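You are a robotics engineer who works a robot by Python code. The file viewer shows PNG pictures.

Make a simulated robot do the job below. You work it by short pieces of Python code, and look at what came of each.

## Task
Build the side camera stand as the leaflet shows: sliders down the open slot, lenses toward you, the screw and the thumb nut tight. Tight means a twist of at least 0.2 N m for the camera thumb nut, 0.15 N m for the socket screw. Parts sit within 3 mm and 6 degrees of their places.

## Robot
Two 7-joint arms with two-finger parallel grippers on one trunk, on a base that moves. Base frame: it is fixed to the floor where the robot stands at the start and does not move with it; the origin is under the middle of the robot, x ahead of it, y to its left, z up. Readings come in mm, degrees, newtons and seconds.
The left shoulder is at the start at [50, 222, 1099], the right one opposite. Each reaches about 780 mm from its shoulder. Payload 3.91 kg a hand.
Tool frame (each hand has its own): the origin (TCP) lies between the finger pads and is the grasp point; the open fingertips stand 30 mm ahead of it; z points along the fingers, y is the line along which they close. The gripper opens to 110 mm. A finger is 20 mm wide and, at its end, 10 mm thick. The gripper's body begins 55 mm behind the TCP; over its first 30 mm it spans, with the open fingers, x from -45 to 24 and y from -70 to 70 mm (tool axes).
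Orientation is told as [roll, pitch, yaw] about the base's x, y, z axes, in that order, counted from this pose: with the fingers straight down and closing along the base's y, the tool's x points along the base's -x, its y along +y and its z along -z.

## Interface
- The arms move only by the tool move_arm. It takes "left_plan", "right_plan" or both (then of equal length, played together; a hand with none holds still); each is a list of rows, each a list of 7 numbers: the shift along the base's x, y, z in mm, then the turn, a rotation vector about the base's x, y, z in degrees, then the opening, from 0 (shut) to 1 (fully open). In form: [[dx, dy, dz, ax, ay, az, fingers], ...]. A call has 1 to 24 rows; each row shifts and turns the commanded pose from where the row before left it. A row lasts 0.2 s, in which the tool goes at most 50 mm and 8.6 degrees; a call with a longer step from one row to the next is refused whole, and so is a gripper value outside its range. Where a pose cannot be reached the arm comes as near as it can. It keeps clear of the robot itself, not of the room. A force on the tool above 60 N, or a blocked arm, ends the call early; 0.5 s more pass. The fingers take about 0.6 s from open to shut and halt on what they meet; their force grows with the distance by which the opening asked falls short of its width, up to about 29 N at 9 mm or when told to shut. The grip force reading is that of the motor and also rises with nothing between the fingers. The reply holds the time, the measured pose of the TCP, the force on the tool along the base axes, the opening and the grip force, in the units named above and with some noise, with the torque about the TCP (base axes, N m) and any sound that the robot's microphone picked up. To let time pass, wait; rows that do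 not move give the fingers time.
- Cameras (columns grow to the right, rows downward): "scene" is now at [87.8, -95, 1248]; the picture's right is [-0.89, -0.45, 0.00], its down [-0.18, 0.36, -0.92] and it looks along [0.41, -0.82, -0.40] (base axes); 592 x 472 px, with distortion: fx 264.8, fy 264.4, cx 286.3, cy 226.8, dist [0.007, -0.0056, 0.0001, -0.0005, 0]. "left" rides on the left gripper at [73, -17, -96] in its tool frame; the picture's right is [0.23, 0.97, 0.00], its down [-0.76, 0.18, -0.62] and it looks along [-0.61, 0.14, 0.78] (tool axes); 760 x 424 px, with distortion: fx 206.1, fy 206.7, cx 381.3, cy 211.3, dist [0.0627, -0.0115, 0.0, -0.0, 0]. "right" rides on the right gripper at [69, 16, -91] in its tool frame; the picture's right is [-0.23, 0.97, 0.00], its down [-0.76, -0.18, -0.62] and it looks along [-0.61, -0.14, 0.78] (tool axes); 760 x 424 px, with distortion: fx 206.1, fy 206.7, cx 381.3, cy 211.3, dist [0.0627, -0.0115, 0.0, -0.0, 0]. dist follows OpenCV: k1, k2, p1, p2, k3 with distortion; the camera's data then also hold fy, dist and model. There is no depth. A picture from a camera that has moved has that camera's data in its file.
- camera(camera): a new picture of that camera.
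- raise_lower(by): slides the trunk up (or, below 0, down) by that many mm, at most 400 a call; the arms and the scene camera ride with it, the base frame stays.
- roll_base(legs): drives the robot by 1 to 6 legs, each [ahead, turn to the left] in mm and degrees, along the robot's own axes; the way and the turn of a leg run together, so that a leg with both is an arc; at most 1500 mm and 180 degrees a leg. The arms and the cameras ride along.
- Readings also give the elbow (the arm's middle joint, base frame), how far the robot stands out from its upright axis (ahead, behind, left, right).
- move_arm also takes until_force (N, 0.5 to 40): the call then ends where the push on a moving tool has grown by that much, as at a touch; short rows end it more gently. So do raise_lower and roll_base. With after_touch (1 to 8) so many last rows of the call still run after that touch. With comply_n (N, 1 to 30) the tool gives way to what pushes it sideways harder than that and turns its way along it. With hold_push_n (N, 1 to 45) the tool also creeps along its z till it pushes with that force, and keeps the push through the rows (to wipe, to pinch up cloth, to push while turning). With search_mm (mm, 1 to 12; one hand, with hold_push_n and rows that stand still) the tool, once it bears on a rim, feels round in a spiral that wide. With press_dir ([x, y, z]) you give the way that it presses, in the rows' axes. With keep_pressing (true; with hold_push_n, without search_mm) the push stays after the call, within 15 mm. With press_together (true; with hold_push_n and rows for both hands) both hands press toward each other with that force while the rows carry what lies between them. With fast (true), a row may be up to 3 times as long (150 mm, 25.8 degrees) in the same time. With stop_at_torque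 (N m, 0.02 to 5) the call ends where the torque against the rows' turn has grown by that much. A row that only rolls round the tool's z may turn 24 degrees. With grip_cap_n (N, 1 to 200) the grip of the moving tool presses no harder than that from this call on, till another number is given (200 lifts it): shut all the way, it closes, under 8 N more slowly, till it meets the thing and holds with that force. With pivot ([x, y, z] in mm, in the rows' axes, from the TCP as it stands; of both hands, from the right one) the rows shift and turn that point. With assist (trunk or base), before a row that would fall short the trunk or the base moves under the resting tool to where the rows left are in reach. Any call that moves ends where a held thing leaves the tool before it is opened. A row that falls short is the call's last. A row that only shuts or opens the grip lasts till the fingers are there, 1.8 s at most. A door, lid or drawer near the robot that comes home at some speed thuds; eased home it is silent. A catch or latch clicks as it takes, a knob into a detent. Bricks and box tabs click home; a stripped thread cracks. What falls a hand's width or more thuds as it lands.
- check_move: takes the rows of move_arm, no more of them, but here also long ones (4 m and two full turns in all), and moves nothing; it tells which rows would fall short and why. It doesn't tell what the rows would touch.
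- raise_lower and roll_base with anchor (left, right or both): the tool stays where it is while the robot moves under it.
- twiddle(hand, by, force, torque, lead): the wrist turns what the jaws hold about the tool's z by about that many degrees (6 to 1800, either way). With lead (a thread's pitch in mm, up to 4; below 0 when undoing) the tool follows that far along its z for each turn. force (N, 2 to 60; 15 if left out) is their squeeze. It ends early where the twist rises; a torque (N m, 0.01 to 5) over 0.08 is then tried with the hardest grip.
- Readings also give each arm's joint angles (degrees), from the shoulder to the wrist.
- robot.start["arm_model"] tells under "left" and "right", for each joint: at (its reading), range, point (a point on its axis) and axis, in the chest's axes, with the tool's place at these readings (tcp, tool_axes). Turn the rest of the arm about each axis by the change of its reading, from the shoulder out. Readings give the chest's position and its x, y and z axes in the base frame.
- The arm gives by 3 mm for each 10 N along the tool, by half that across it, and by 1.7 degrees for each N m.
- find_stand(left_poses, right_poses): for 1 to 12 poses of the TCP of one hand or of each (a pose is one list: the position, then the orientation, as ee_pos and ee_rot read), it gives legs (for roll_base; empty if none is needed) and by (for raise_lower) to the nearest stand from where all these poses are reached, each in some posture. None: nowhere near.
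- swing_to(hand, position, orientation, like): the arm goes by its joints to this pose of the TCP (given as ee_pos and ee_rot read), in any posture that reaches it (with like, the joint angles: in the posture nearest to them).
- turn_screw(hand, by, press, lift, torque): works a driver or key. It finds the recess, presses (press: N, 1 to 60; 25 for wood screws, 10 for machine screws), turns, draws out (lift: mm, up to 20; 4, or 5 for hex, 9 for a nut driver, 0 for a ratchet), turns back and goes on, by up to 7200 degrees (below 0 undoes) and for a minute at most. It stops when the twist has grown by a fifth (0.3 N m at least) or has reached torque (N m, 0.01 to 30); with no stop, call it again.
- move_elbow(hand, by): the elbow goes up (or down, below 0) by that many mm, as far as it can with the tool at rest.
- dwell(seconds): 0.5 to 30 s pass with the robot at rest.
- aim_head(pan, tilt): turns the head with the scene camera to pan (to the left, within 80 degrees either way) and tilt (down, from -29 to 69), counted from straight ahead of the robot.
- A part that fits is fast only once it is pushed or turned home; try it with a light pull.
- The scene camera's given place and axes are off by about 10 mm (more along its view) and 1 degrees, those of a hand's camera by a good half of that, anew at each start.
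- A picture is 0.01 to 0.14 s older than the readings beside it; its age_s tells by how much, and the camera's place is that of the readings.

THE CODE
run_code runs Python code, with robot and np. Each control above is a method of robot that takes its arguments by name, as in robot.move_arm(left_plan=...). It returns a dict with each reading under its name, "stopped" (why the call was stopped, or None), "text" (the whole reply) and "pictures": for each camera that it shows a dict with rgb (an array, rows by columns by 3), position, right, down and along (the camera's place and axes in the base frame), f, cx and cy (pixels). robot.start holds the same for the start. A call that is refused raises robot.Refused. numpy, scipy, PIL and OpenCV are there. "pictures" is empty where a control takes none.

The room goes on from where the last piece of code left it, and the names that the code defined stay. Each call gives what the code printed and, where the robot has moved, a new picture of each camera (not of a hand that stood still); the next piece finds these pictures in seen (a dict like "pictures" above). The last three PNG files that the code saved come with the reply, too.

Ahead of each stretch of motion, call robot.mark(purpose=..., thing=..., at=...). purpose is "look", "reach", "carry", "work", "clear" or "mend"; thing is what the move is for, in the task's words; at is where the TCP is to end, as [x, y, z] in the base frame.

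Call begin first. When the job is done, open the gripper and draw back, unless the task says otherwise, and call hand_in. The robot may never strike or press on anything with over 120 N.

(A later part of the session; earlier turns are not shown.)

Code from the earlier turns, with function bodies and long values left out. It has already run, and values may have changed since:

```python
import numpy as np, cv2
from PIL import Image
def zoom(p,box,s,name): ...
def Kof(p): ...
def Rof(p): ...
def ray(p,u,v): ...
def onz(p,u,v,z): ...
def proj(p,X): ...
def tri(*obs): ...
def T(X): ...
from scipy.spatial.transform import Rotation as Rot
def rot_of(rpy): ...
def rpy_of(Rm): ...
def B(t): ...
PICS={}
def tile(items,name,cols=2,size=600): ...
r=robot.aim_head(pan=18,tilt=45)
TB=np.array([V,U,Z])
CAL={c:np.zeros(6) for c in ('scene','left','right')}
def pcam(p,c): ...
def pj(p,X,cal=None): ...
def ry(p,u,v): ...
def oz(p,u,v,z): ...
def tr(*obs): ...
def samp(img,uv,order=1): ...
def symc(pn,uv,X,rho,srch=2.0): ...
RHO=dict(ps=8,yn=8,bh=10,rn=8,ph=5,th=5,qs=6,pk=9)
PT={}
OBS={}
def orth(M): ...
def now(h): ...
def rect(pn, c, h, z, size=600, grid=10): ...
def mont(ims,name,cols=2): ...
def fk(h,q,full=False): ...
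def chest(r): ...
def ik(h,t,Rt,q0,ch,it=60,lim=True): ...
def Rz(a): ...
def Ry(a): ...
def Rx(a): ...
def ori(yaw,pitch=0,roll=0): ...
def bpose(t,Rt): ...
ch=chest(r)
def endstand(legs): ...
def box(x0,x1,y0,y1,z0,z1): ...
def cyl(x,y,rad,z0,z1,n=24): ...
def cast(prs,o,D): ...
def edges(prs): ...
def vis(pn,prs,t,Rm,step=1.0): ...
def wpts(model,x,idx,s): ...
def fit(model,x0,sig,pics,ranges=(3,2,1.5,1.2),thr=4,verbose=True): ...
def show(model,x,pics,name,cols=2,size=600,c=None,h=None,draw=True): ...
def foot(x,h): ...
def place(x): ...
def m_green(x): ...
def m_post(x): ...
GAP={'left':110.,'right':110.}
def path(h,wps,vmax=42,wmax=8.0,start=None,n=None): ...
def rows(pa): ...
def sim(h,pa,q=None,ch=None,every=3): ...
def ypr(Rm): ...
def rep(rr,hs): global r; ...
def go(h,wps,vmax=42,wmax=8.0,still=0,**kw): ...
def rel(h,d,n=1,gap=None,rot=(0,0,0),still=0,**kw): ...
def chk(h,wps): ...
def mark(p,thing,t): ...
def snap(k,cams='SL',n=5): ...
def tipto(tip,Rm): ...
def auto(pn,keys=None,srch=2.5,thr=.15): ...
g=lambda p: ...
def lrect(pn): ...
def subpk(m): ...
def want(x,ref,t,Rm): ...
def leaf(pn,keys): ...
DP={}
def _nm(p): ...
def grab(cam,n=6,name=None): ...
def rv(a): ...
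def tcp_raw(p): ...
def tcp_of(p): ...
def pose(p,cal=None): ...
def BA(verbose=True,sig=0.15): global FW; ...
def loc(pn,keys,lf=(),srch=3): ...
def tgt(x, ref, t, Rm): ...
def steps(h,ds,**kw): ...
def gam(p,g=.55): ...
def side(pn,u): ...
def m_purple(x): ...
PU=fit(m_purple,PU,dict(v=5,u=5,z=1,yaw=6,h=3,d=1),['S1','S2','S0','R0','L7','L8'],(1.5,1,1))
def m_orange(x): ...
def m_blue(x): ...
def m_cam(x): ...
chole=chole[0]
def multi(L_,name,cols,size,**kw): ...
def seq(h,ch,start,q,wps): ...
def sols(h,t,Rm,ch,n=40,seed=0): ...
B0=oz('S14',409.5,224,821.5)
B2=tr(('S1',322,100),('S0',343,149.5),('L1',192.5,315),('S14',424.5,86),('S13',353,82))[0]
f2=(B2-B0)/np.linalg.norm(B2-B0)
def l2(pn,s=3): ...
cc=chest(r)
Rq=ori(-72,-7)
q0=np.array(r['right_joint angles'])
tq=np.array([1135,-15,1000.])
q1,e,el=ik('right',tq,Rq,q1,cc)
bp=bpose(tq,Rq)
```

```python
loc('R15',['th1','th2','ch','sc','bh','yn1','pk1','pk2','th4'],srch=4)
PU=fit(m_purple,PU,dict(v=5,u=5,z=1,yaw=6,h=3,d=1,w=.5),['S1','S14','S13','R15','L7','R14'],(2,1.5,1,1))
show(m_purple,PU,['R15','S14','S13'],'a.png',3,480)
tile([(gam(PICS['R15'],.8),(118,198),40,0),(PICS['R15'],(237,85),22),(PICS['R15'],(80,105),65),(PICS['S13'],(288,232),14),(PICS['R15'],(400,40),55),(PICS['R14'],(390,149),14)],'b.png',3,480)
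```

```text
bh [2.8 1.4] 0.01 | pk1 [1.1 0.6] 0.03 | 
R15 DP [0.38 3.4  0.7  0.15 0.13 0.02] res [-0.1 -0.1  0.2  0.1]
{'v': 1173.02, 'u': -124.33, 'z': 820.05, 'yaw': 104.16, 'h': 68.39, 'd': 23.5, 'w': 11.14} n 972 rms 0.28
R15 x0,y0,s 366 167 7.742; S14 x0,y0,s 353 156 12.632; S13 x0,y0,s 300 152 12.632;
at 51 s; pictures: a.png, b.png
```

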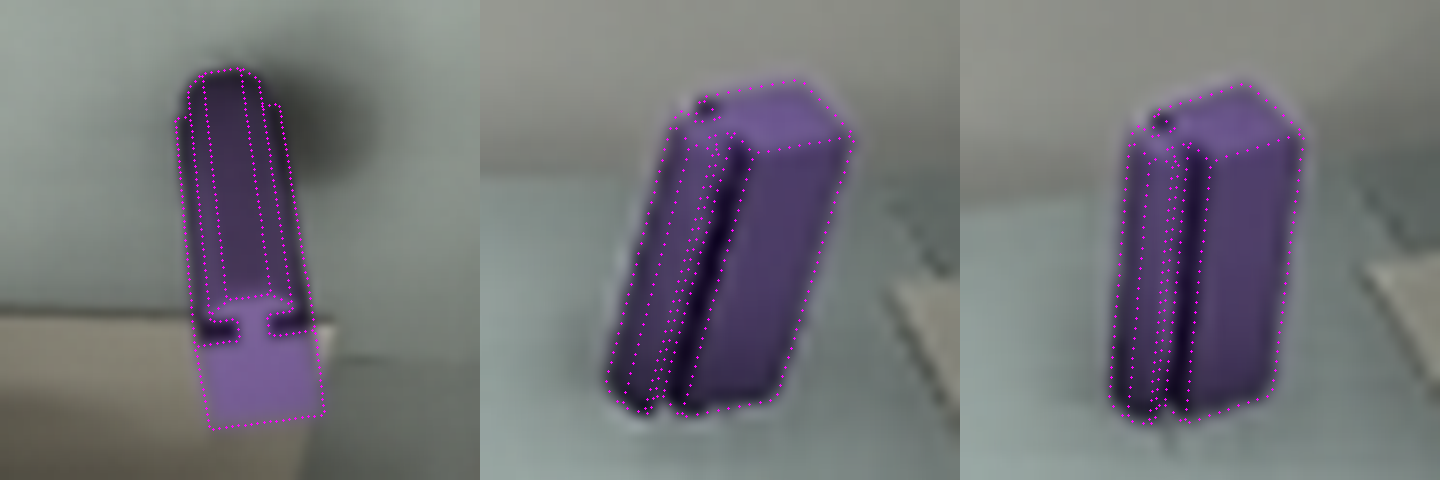

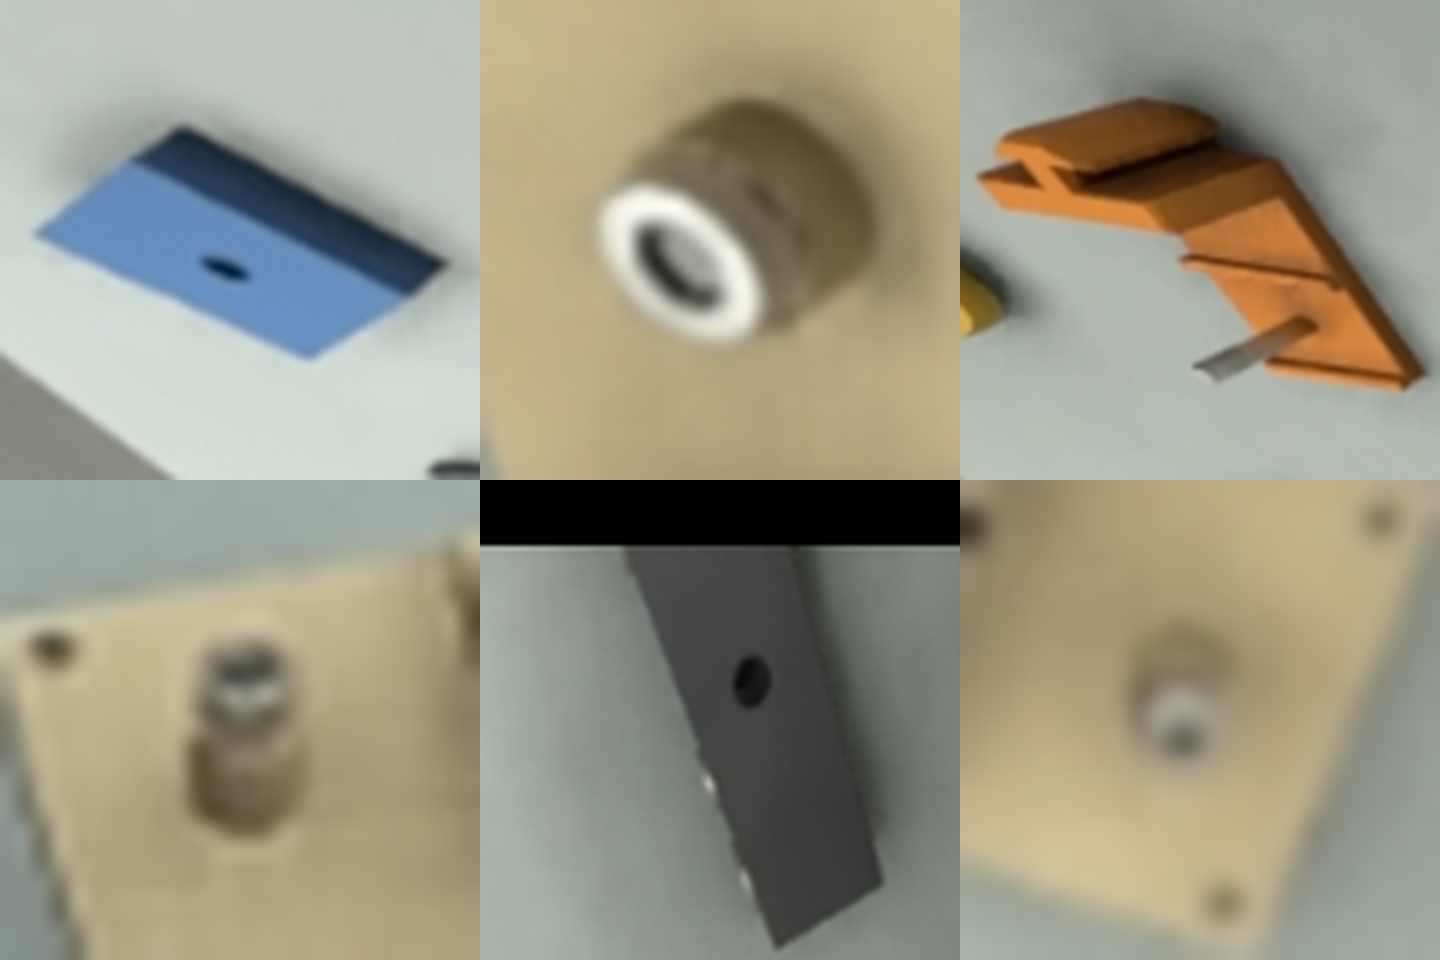

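```python
for k,uv in dict(th1=(198.5,52.5),th2=(268,62),ch=(407,31),sc=(233,86.7)).items():
    c,f=symc('R15',uv,PT[k],RHO[k[:2]]*.9,1.5);print(k,c,f,pj('R15',PT[k])[0]);OBS[(k,'R15')]=c
for n in ('S1','S13','S14','L1'):OBS.pop(('sc',n),None)
OBS[('sc','R14')]=np.array([376+222/17.14-.5,135+245/17.14-.5]);OBS[('sc','S13')]=np.array([274+244/17.14-.5,218+200/17.14-.5])
BA(False);print(DP['R15'],DP['R14'],CAL,{k:PT[k] for k in ('sc','ch','th1','th2','ph')},[(k,(pj('R15',PT[k])[0]-OBS[(k,'R15')]).round(2)) for k in PT if (k,'R15') in OBS])
PU=fit(m_purple,dict(PU,w=11.5,d=24),dict(v=5,u=5,z=1,yaw=6,h=3,d=1,w=.5),['S1','S14','S13','R15','L7','R14'],(3,2,1.5,1,1))
show(m_purple,PU,['R15','S14','L7'],'a.png',3,480)
```

```text
th1 [198.64  52.63] 0.1002861989121401 [192.14  51.71]
th2 [267.83  61.61] 0.033007929304874825 [267.35  61.66]
ch [406.72  30.81] 0.030043582160751894 [405.09  30.8 ]
sc [232.16  87.44] 0.23515043855180978 [234.03  87.54]
[-0.25  2.98 -0.43 -0.04  0.12  0.  ] [-0.33 -0.49  1.72  0.05 -0.13  0.05] {'scene': array([ 0.24,  6.15, 19.05, -0.84, -0.16,  0.09]), 'left': array([ -5.75,  -2.21, -10.37,  -0.29,   0.12,  -0.28]), 'right': array([  0.22,  -0.51, -17.16,  -0.07,  -0.03,   0.25])} {'sc': array([986.92,   1.01, 848.67]), 'ch': array([1155.9 ,   59.17,  845.6 ]), 'th1': array([955.91,  21.48, 826.27]), 'th2': array([1019.68,   21.28,  826.32]), 'ph': array([ 838.47,  239.17, 1016.74])} [('bh', array([-0.06, -0.07])), ('th1', array([ 0.01, -0.05])), ('pk1', array([0.11, 0.13])), ('th2', array([0.  , 0.05])), ('ch', array([-0.03,  0.01])), ('sc', array([ 0.  , -0.05]))]
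{'v': 1172.18, 'u': -124.59, 'z': 820.51, 'yaw': 106.13, 'h': 68.06, 'd': 23.79, 'w': 11.12} n 1000 rms 0.29
R15 x0,y0,s 366 166 7.5; S14 x0,y0,s 353 156 12.632; L7 x0,y0,s 460 199 13.333;
at 51 s; pictures: a.png
```

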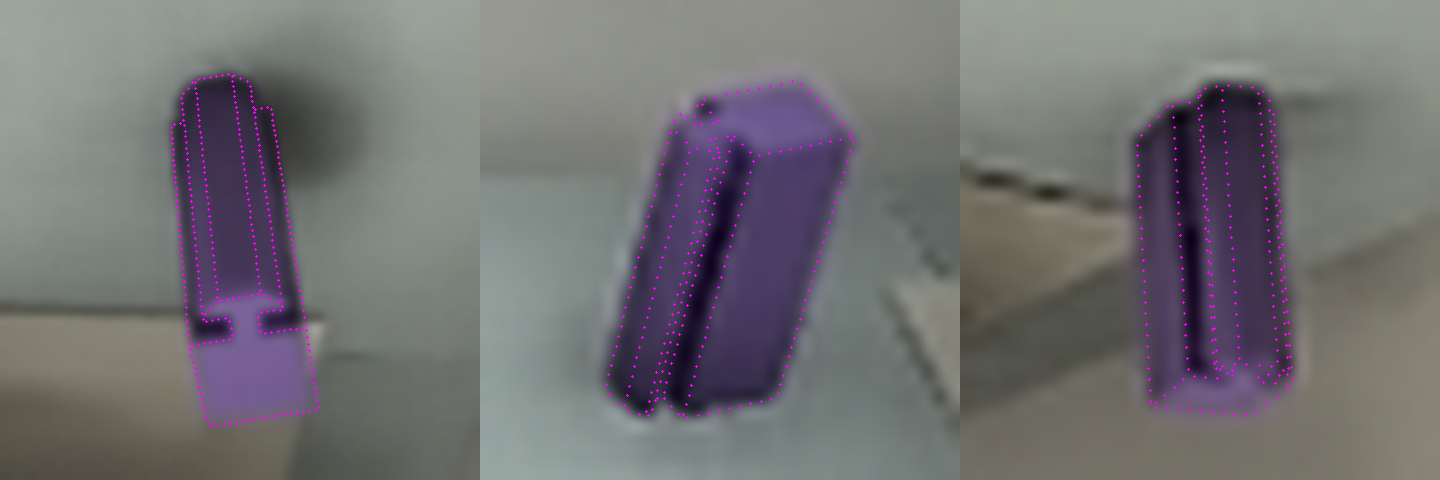

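```python
def wristw(pn,hn,h,q,ch_,uv):
    t,Rm=tcp_of(hn);w=t-190*Rm[:,2];a=ch_[1]@fk(h,q,True)[3][5];o,d=ry(pn,*uv)
    s=np.linalg.lstsq(np.c_[a,-d],o-w,rcond=None)[0];print(s[0],np.linalg.norm(w+a*s[0]-o-d*s[1]))
wristw('S4','L4','left',[104,32,-120,70,84,-91,125],ch,(255.3,75.3))
wristw('S15','R15','right',r['right_joint angles'],chest(r),(329.5,36))
Rq=ori(105.5-180,-6);tip=np.array([PU['v'],PU['u'],873.5])+Rz(105.5)@[-18,0,0];tq=tipto(tip,Rq)-DP['R15'][:3];print(tq)
fd=Rz(105.5)[:,0]
chk('right',[(tq+fd*28+[0,0,24],Rq),(tq,Rq)])
zoom(PICS['S15'],(280,0,440,200),6,'a.png')
```

```text
31.563883711984534 0.6992013443019355
-28.06551411142789 2.7292547718273097
[1176.4  -141.89  903.77]
every row is in reach
at 51 s; pictures: scene, a.png
```

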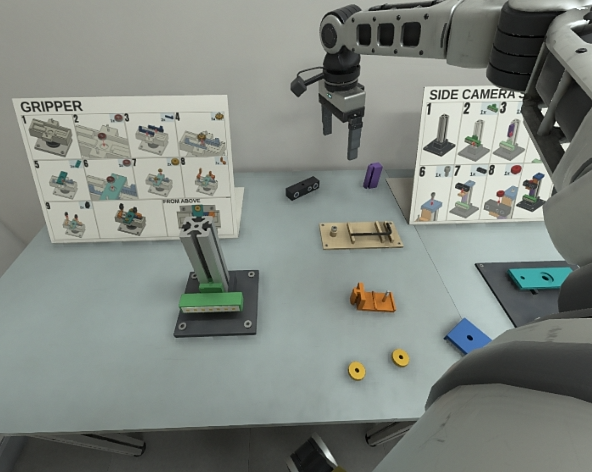

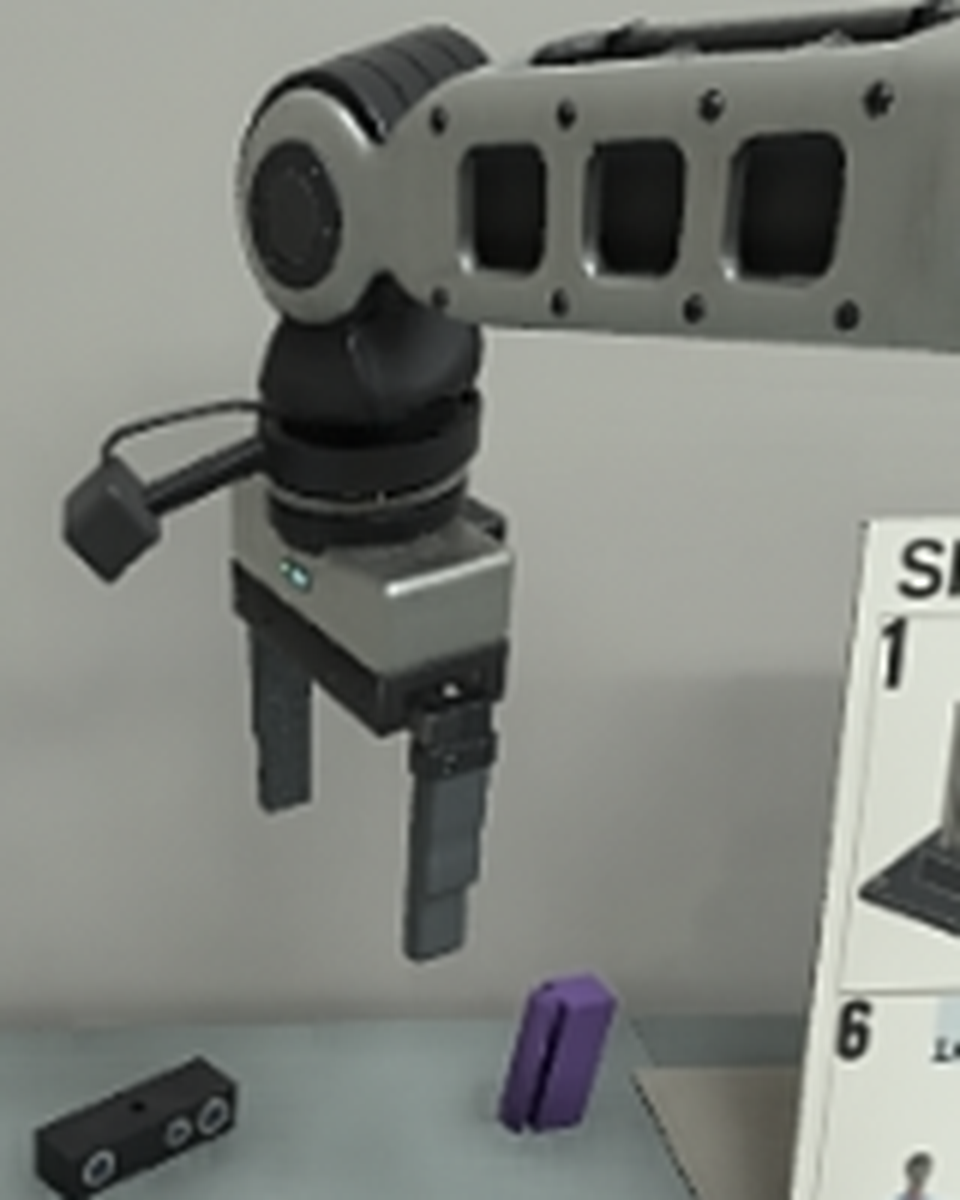

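```python
go('right',[(tq+fd*20+[0,0,20],Rq,48)],vmax=32)
snap(16,'SR');DP['R16']=DP['R15'];DP['S16']=DP['S14']
loc('S16',['ps1','ps2','yn1','yn2','ph','th1','ch'])
loc('R16',['th3','th4','bh','pk1','pk2'],srch=4)
P16=fit(m_purple,PU,dict(v=3,u=3,z=.3,yaw=3,h=1,d=1,w=.5),['R16'],(4,3,2,1.5,1))
show(m_purple,P16,['R16','S16'],'a.png',2,600)
```

```text
{"right joints allow a turn about the tool's z of": [80.0, -260.0], 'stops so far': 1}
right t=52.4 [1170.29 -121.86  923.79] [-74.66  -5.64   0.2 ] F [-0.   -0.22 -0.7 ] M [-0.01 -0.    0.04] gap 48.1 0.1 q [  89.   55. -112.   38.  102.  -76.   90.] el [ 885. -154. 1175.] chest z 1185.5
ps1 [-0.  -0.1] 0.03 | ps2 [ 0. -0.] 0.02 | yn1 [ 0.  -0.1] 0.02 | yn2 [0. 0.] 0.01 | ph [ 0.1 -0. ] 0.0 | th1 [ 0.  -0.1] 0.01 | ch [-0.  -0.1] 0.01 | 
S16 DP [ 0.15  0.08  0.04 -0.    0.02  0.01] res [ 0.   0.   0.  -0.  -0.   0.   0.  -0.1 -0.1 -0.   0.   0.   0.   0.1]
pk1 [-1.6 -1.3] 0.11 | 
R16 DP [-0.17  0.03  0.35 -0.03  0.08 -0.02] res [-0.  0.]
{'v': 1172.78, 'u': -125.45, 'z': 820.6, 'yaw': 104.42, 'h': 69.0, 'd': 22.56, 'w': 10.93} n 267 rms 0.21
R16 x0,y0,s 336 118 6.122; S16 x0,y0,s 352 156 15.789;
at 52 s; pictures: scene, right, a.png
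```

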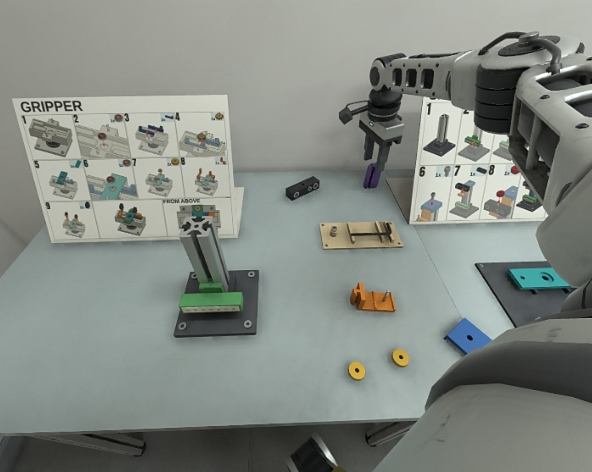

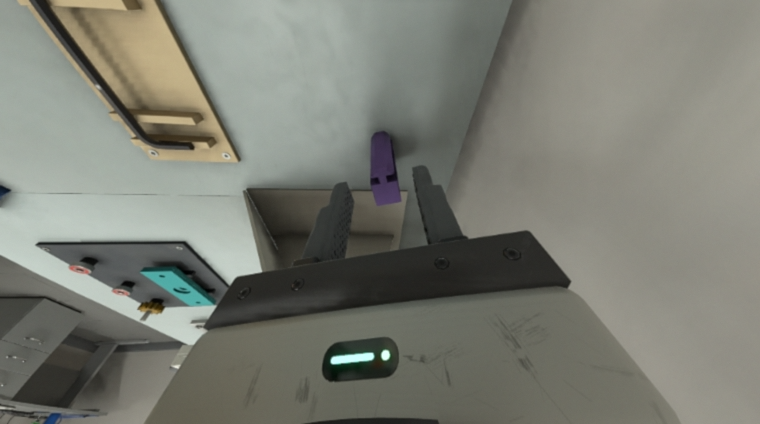

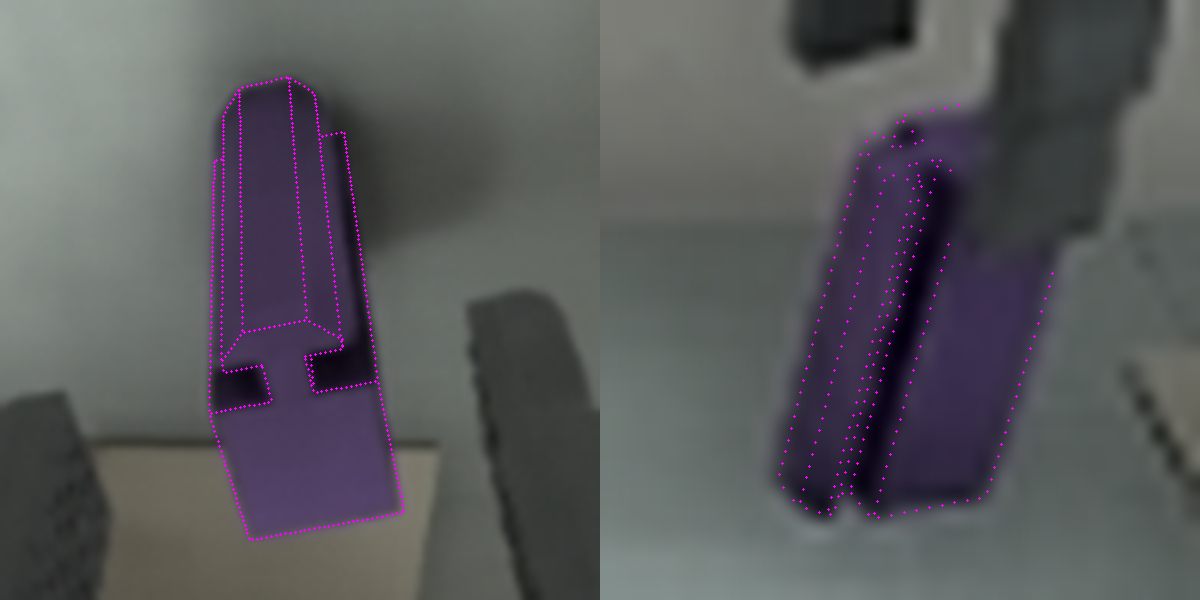

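```python
Rq=ori(104.6-180,-6);tip=np.array([P16['v'],P16['u'],874])+Rz(104.6)@[-17.5,0,0];tq=tipto(tip,Rq)-DP['R16'][:3];print(tq)
go('right',[(tq,Rq,40)],vmax=12)
rel('right',[0,0,0],gap=0)
snap(17,'SR');DP['R17']=DP['R16'];DP['S17']=DP['S16']
P17=fit(m_purple,dict(P16,rx=0),dict(v=3,u=3,z=.5,yaw=3,rx=1),['R17'],(4,3,2,1.5,1))
show(m_purple,P17,['R17','S17'],'a.png',2,600)
def inhand(x,pn):
    t,Rt=tcp_of(pn);p,Rm=place({k:v for k,v in x.items() if k!='pic'});print('tip in part',Rm.T@(t+30*Rt[:,2]-p),'tool y in part',Rm.T@Rt[:,1]*57.3,'tool z',Rm.T@Rt[:,2]*57.3)
inhand(P17,'R17')
```

```text
[1176.57 -139.38  903.49]
{"right joints allow a turn about the tool's z of": [90.0, -250.0], 'stops so far': 1}
right t=53.4 [1178.12 -138.56  902.18] [-75.42  -5.79  -0.42] F [-0.31  0.5   0.1 ] M [0. 0. 0.] gap 40.0 0.0 q [  84.   51. -110.   26.  104.  -75.   83.] el [ 894. -131. 1154.] chest z 1185.5
{'left_mean force': [0.3, -0.02, -0.15], 'right_mean force': [-0.02, -0.02, -0.05], "right joints allow a turn about the tool's z of": [90.0, -250.0], 'stops so far': 1}
right t=54.0 [1176.4  -140.08  903.03] [-75.49  -6.01   0.12] F [ 0.04 -0.13  0.  ] M [ 0.02 -0.02  0.  ] gap 20.9 28.8 q [  84.   52. -110.   28.  104.  -75.   84.] el [ 893. -135. 1161.] chest z 1185.5
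{'v': 1171.44, 'u': -126.45, 'z': 821.89, 'yaw': 105.5, 'rx': 0.83} n 234 rms 0.30
R17 x0,y0,s 319 107 5.263; S17 x0,y0,s 353 157 16.667; 
tip in part [-17.53  -0.19  51.66] tool y in part [ -1.01 -57.28   0.87] tool z [ -6.01  -0.76 -56.98]
at 54 s; pictures: scene, right, a.png
```

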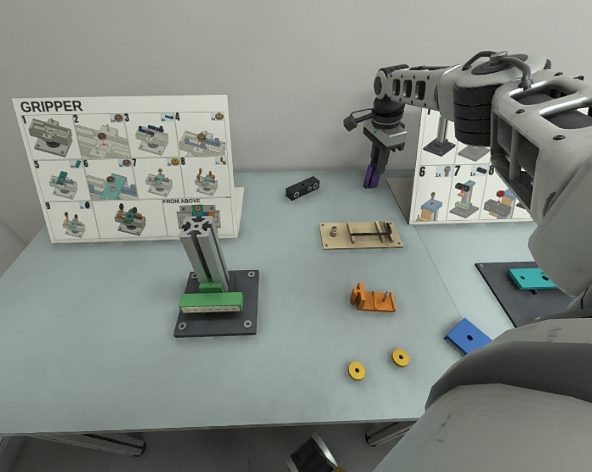

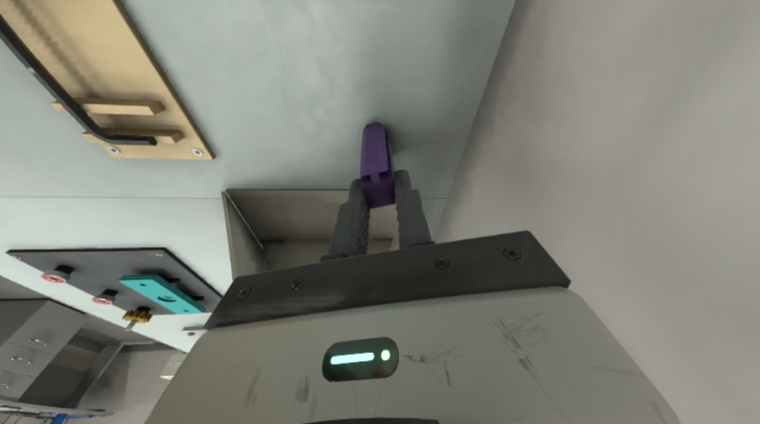

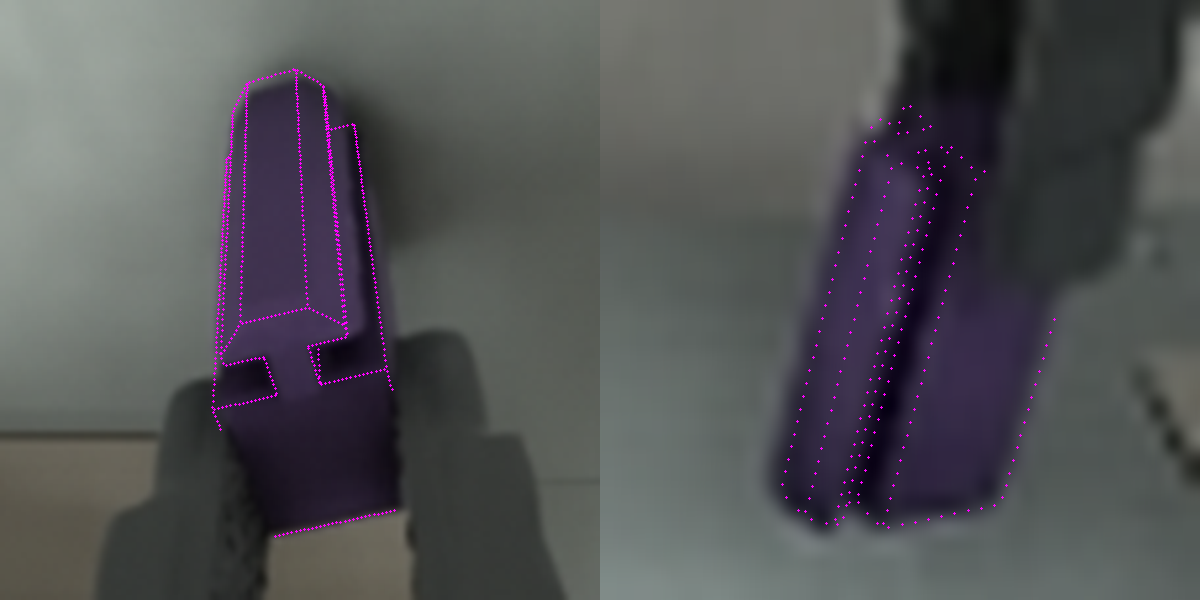

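```python
P17=fit(m_purple,dict(P16,v=1172.3,u=-125,z=820.6,w=11.1),dict(v=2,u=2,z=.5,yaw=1),['R17'],(2,1.5,1));inhand(P17,'R17')
ph=PT['ph'];slot=ph+[-20.75,0.05,0]
tp,Rp=want(P17,'R17',slot+[0,0,10],Rz(-.15));print(tp,ypr(Rp))
t0,_=now('right')
W=[(t0+[-3,10,22],Rq),([1150,-60,970],ori(-70,-6)),([1060,20,1070],ori(0,-6)),([930,120,1120],ori(90,-6)),([820,215,1125],ori(160,-6)),(tp,Rp)]
c=robot.check_move(right_plan=rows(path('right',W+[(tp-[0,0,120],Rp)],n=24)))['text'];print(c)
if 'every row is in reach' in c:
    mark('carry','purple spacer slider',tp-[0,0,122]);go('right',W);snap(18,'SR')
```

```text
{'v': 1171.91, 'u': -125.25, 'z': 821.12, 'yaw': 105.81} n 253 rms 0.28
tip in part [-18.56  -0.07  52.43] tool y in part [ -1.31 -57.28   0.04] tool z [ -6.01   0.1  -56.98]
[ 802.31  239.14 1109.  ] [178.53  -6.02   0.04]
every row is in reach
{"right joints allow a turn about the tool's z of": [280.0, -100.0], 'stops so far': 1}
right t=62.2 [ 803.19  240.75 1107.5 ] [178.56  -6.14  -0.22] F [-0.13  0.18 -0.6 ] M [ 0.01 -0.   -0.01] gap 20.9 28.8 q [109.  32. -92. 106. 114. -92. -71.] el [ 891.  -42. 1271.] chest z 1185.6
at 62 s; pictures: scene, right
```

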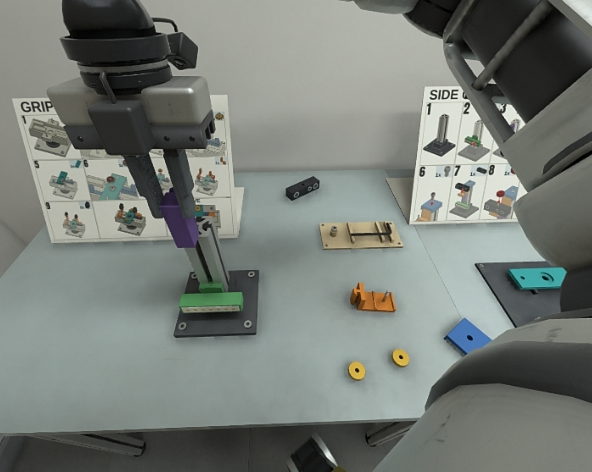

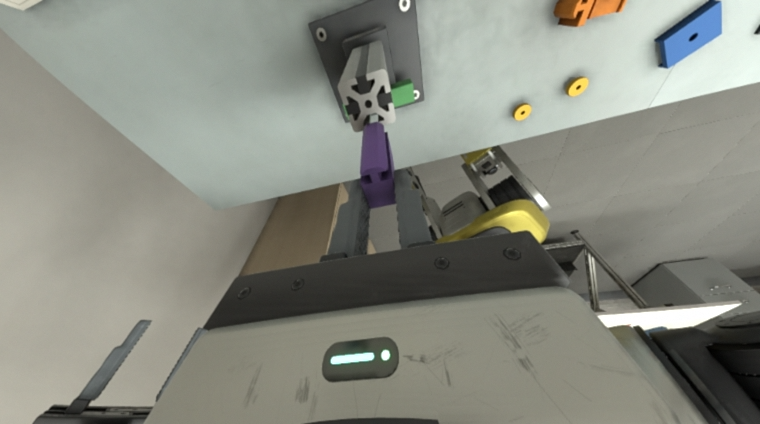

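```python
def carried(x,ref,pn):
    y={k:v for k,v in x.items() if k not in('pic','ref')};p,Rm=place(y);t0,Ra=tcp_of(ref);t1,Rb=tcp_of(pn);D=Rb@Ra.T;p=t1+D@(p-t0)
    a=Rot.from_matrix(D@Rm).as_euler('ZYX',degrees=True);y.update(v=p[0],u=p[1],z=p[2],yaw=a[0],ry=a[1],rx=a[2]);print('pred',p,a);return y
SK=['ps1','ps2','ps3','yn1','yn2','th1','ch']
loc('R18',['ph','ps3','ps4','yn1','yn2','bh'],srch=5);loc('S18',SK)
P18=fit(m_purple,carried(P17,'R17','R18'),dict(v=2,u=2,z=2,yaw=1.5,rx=1,ry=1,d=.5,w=.3,h=.7),['R18','S18'],(3,2,1.5,1,1));print('slot',slot)
show(m_purple,P18,['R18','S18'],'a.png',2,700)
tile([(gam(PICS['R18'],.75),(370,115),36),(gam(PICS['R18'],.7),(690,35),42)],'b.png',2,700)
```

```text
ph [-1.9  0.7] 0.04 | yn1 [-2.3  0.5] 0.0 | yn2 [-1.9  0.4] 0.0 | bh [-3.3  0.7] 0.0 | 
R18 DP [ 0.19 -1.47  0.25 -0.16  0.02  0.03] res [ 0.  -0.   0.1 -0.  -0.   0.  -0.   0. ]
ps1 [ 0.  -0.1] 0.03 | ps2 [ 0. -0.] 0.02 | ps3 [0. 0.] 0.08 | yn1 [ 0. -0.] 0.02 | yn2 [0. 0.] 0.01 | th1 [ 0.  -0.1] 0.02 | ch [-0.  -0.2] 0.02 | 
S18 DP [ 0.17 -0.01 -0.06  0.01  0.02 -0.  ] res [-0.   0.  -0.  -0.   0.  -0.1  0.  -0.   0.  -0.   0.   0.1  0.   0.1]
pred [ 818.61  239.51 1025.45] [-0.12  0.13  0.1 ]
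{'v': 816.84, 'u': 240.01, 'z': 1023.61, 'yaw': -2.27, 'rx': 0.48, 'ry': -0.32, 'd': 22.69, 'w': 11.13, 'h': 70.27} n 393 rms 0.26
slot [ 817.72  239.22 1016.74]
R18 x0,y0,s 319 106 6.14; S18 x0,y0,s 140 177 8.75;
at 62 s; pictures: a.png, b.png
```

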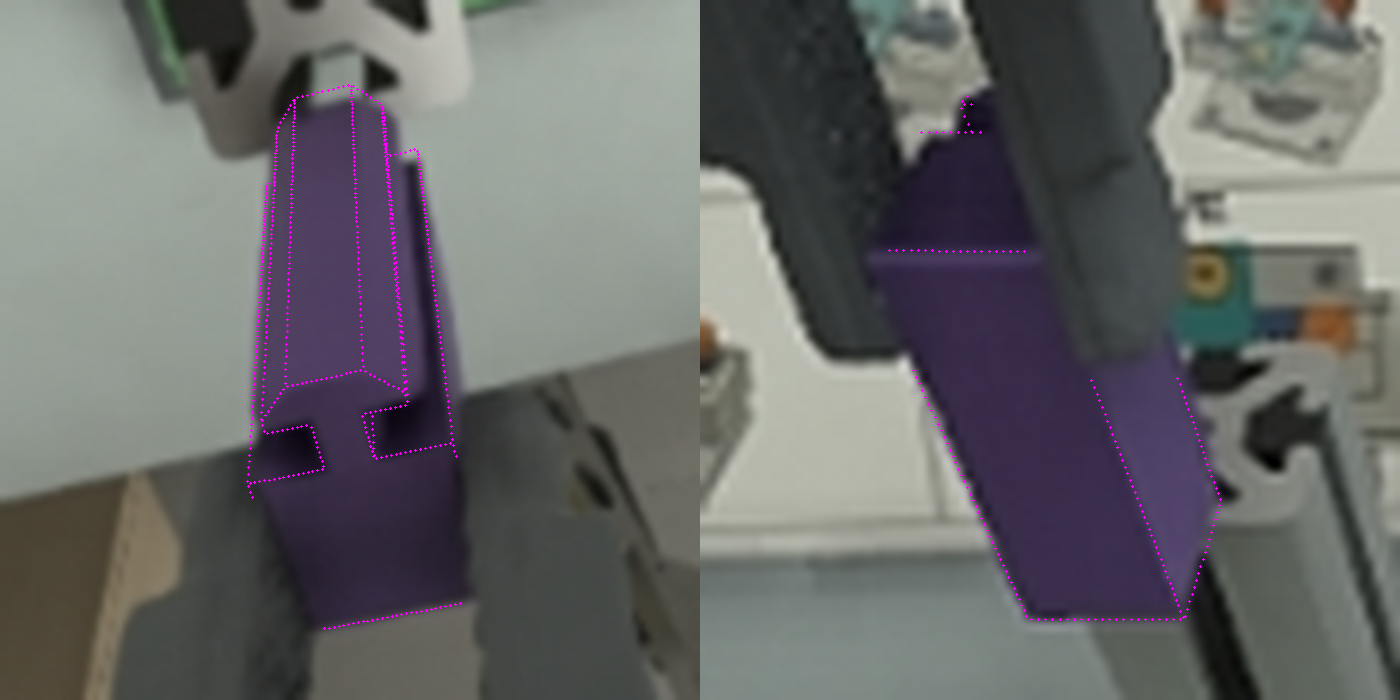

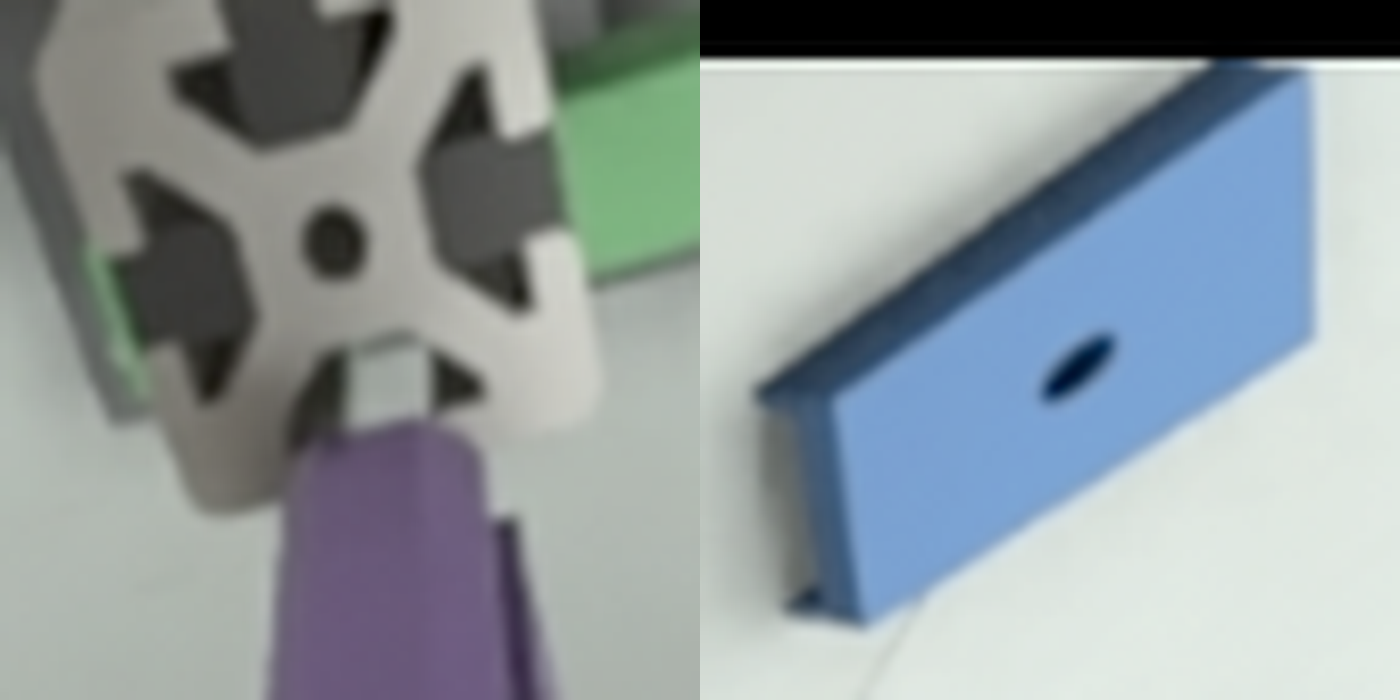

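```python
def variant(pn,nm,f):
    p=dict(PICS[pn]);p['rgb']=np.clip(f(p['rgb'].astype(float)),0,255).astype(np.uint8);PICS[nm]=p;return nm
variant('R18','R18g',lambda a:255*np.clip(a/130,0,1)**.8);variant('R16','R16g',lambda a:255*np.clip(a/130,0,1)**.8)
mont([rect('R18g',[815,239.5],20,P18['z']+P18['h'],700,2),rect('R16g',[1172.5,-127],20,P16['z']+P16['h'],700,2)],'a.png')
def sil(a,w=(1,-2,1),k=4): return np.repeat((a@np.array(w,float)*k+60)[...,None],3,2)
variant('R18','R18s',lambda a:np.repeat(np.clip(a[...,1:2],75,140),3,2)*1.5);
P18=fit(m_purple,dict(P18,w=11.7,u=239.4,fw=8.3,fz=2,yaw=-1.4),dict(v=2,u=2,z=2,yaw=.7,rx=1,ry=1,d=.5,w=.5,h=.7,fw=1,fz=1),['R18s','S18'],(2,1.5,1,1),thr=12)
show(m_purple,P18,['R18g','S18'],'b.png',2,700)
```

```text
{'v': 816.27, 'u': 239.57, 'z': 1024.69, 'yaw': -1.91, 'rx': 0.64, 'ry': 0.67, 'd': 23.59, 'w': 11.1, 'h': 69.05, 'fw': 8.94, 'fz': 2.02} n 284 rms 0.25
R18g x0,y0,s 319 107 6.14; S18 x0,y0,s 139 177 8.75;
at 62 s; pictures: a.png, b.png
```

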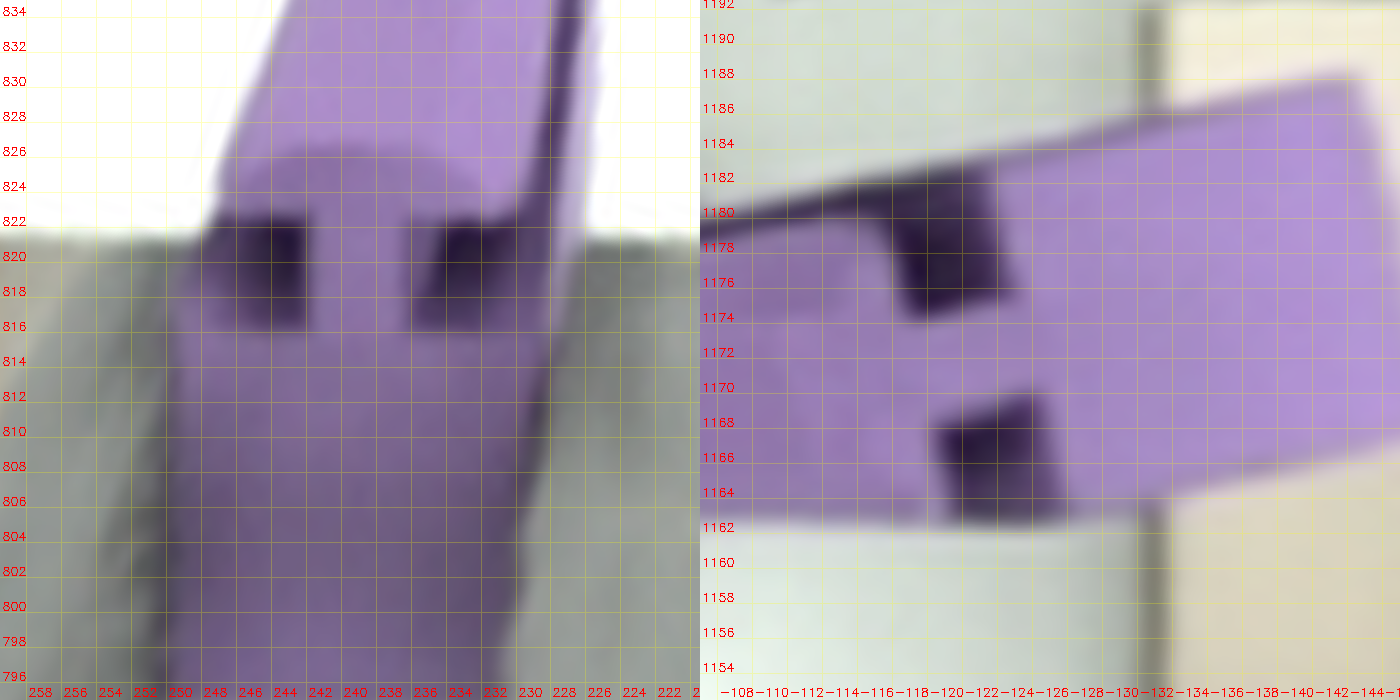

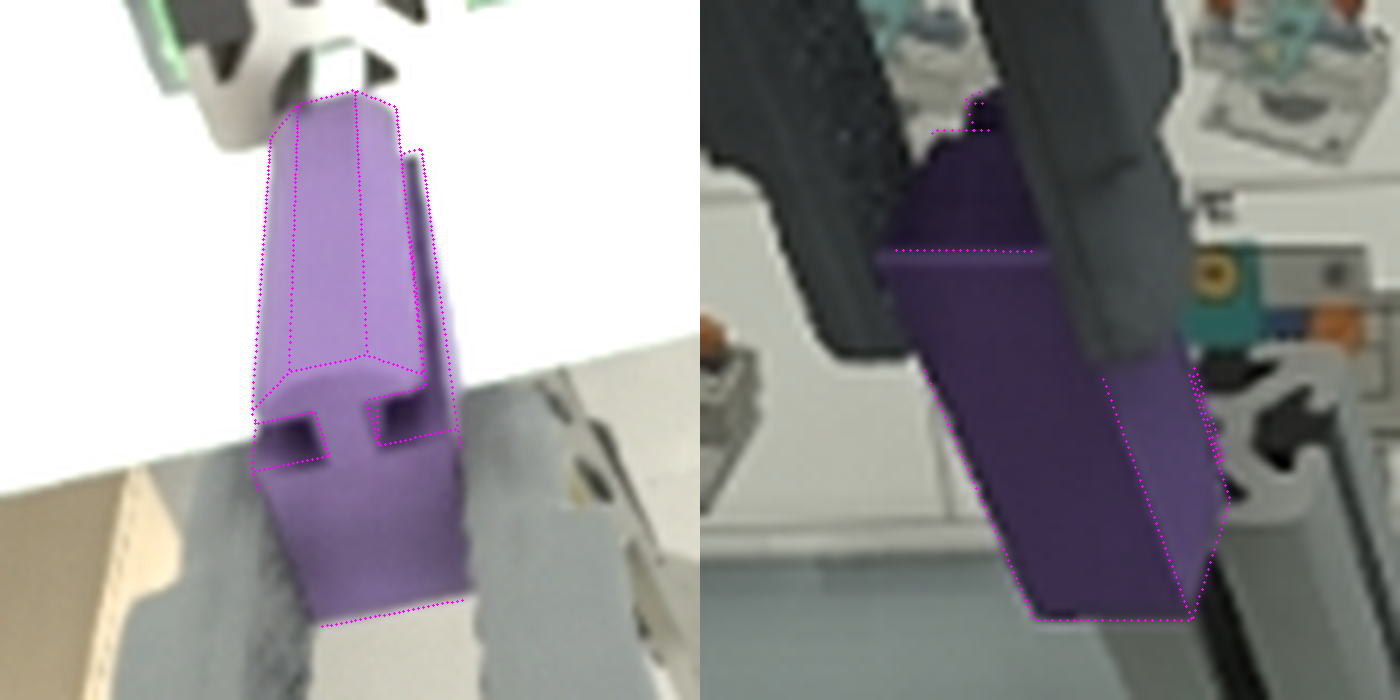

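```python
FOOT=dict(fa=6.2,fb=10.5,fn=2.75,fw=8.25,fw2=4,fz=1.5)
def steps(h,ds,**kw):
    g=GAP[h]/110;rw=[list(map(float,np.r_[TB.T@np.array(d[:3],float),TB.T@np.array(d[3:6] if len(d)>3 else [0,0,0],float),g])) for d in ds]
    return rep(robot.move_arm(**{h+'_plan':rw},**kw),[h])
steps('right',[[.9,-.4,-2,-.2,0,1.3]]+[[0,0,-2]]*5+[[0,0,-4]]*5,until_force=5)
snap(19,'SR')
tile([(gam(PICS['R19'],.75),(375,150),60),(PICS['S19'],(190,228),40)],'a.png',2,600)
```

```text
{"right joints allow a turn about the tool's z of": [270.0, -100.0], 'stops so far': 1}
right t=64.7 [ 804.1   238.87 1075.11] [179.84  -6.23  -0.18] F [-0.32 -0.4  -0.2 ] M [ 0.   -0.01  0.01] gap 20.9 28.6 q [106.  33. -93. 108. 110. -89. -72.] el [ 895.  -44. 1255.] chest z 1185.6
at 65 s; pictures: scene, right, a.png
```

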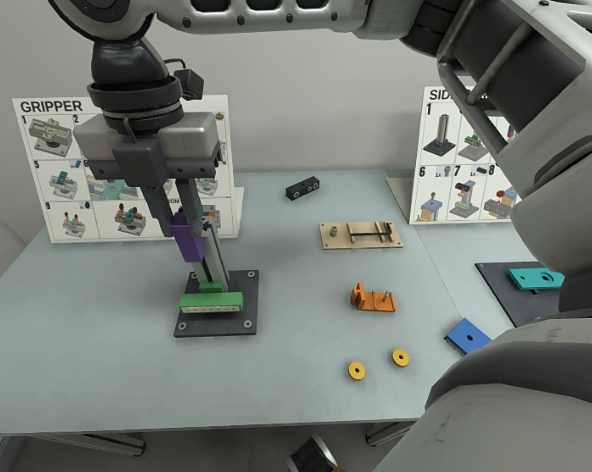

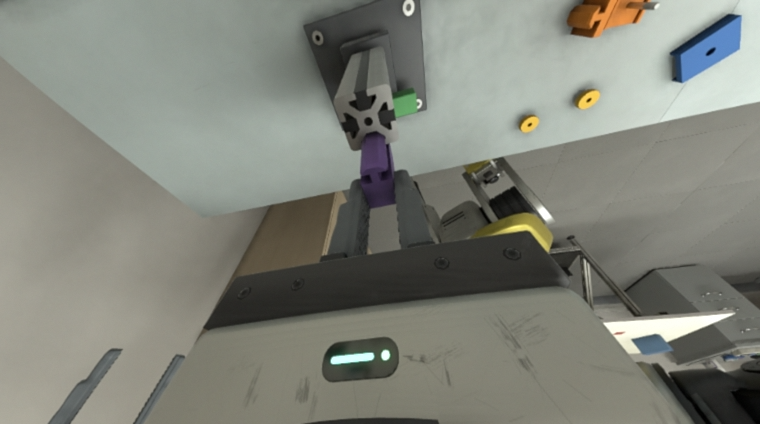

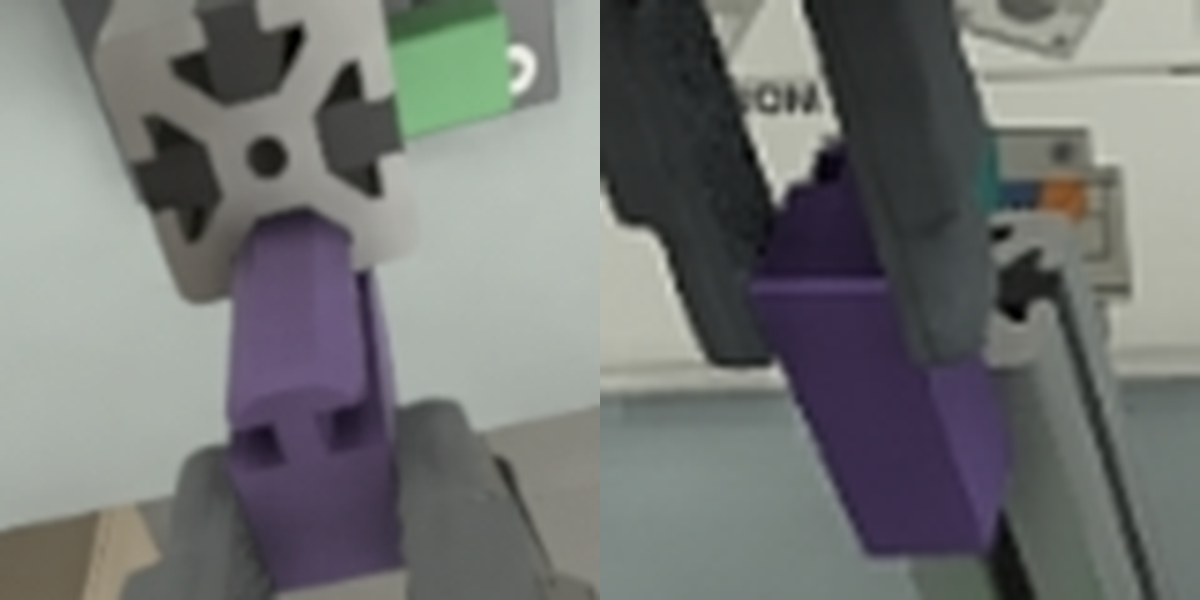

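```python
steps('right',[[0,0,-10]]*8+[[0,0,-3]]+[[0,0,-1.5]]*8,until_force=5)
snap(20,'SR');loc('S20',['ps2','ps3','yn1','yn2','th1','ch']);loc('R20',['ph','yn1','yn2','bh'],srch=5)
P20=carried(P18,'R18','R20')
tile([(gam(PICS['R20'],.75),(385,200),70),(PICS['S20'],(203,270),50)],'a.png',2,600)
```

```text
STOPPED stopped in row 15 (right hand): the force on the tool changed by as much as was asked; the commanded pose now lies on the row's line, as far along as the tool got
{"right joints allow a turn about the tool's z of": [260.0, -100.0], 'stops so far': 1, 'stopped in row 15 (right hand)': "the force on the tool changed by as much as was asked; the commanded pose now lies on the row's line, as far along as the tool got"}
right t=69.9 [803.77 238.56 986.94] [179.86  -5.77  -0.39] F [0.49 0.08 0.9 ] M [-0.04  0.01  0.02] gap 20.9 29.1 q [  97.   33. -100.  111.   99.  -80.  -71.] el [ 899.  -37. 1210.] chest z 1186.2
ps2 [ 0.1 -0. ] 0.04 | ps3 [0.1 0. ] 0.04 | yn1 [ 0.1 -0. ] 0.01 | yn2 [0. 0.] 0.0 | th1 [-0.1 -0. ] 0.02 | ch [ 0.1 -0.1] 0.04 | 
S20 DP [0.07 0.02 0.03 0.01 0.01 0.  ] res [-0.1  0.  -0.  -0.1  0.   0.   0.  -0.   0.1  0.  -0.1  0.1]
ph [ 1.  -1.6] 0.05 | yn1 [-2.9  0.4] 0.0 | yn2 [-2.   0.1] 0.0 | 
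R20 DP [ 0.33  0.1   1.28 -0.16 -0.01  0.17] res [-0.1  0.   0.2 -0.  -0.   0. ]
pred [817.54 239.52 905.25] [-0.49  0.28  0.82]
at 70 s; pictures: scene, right, a.png
```

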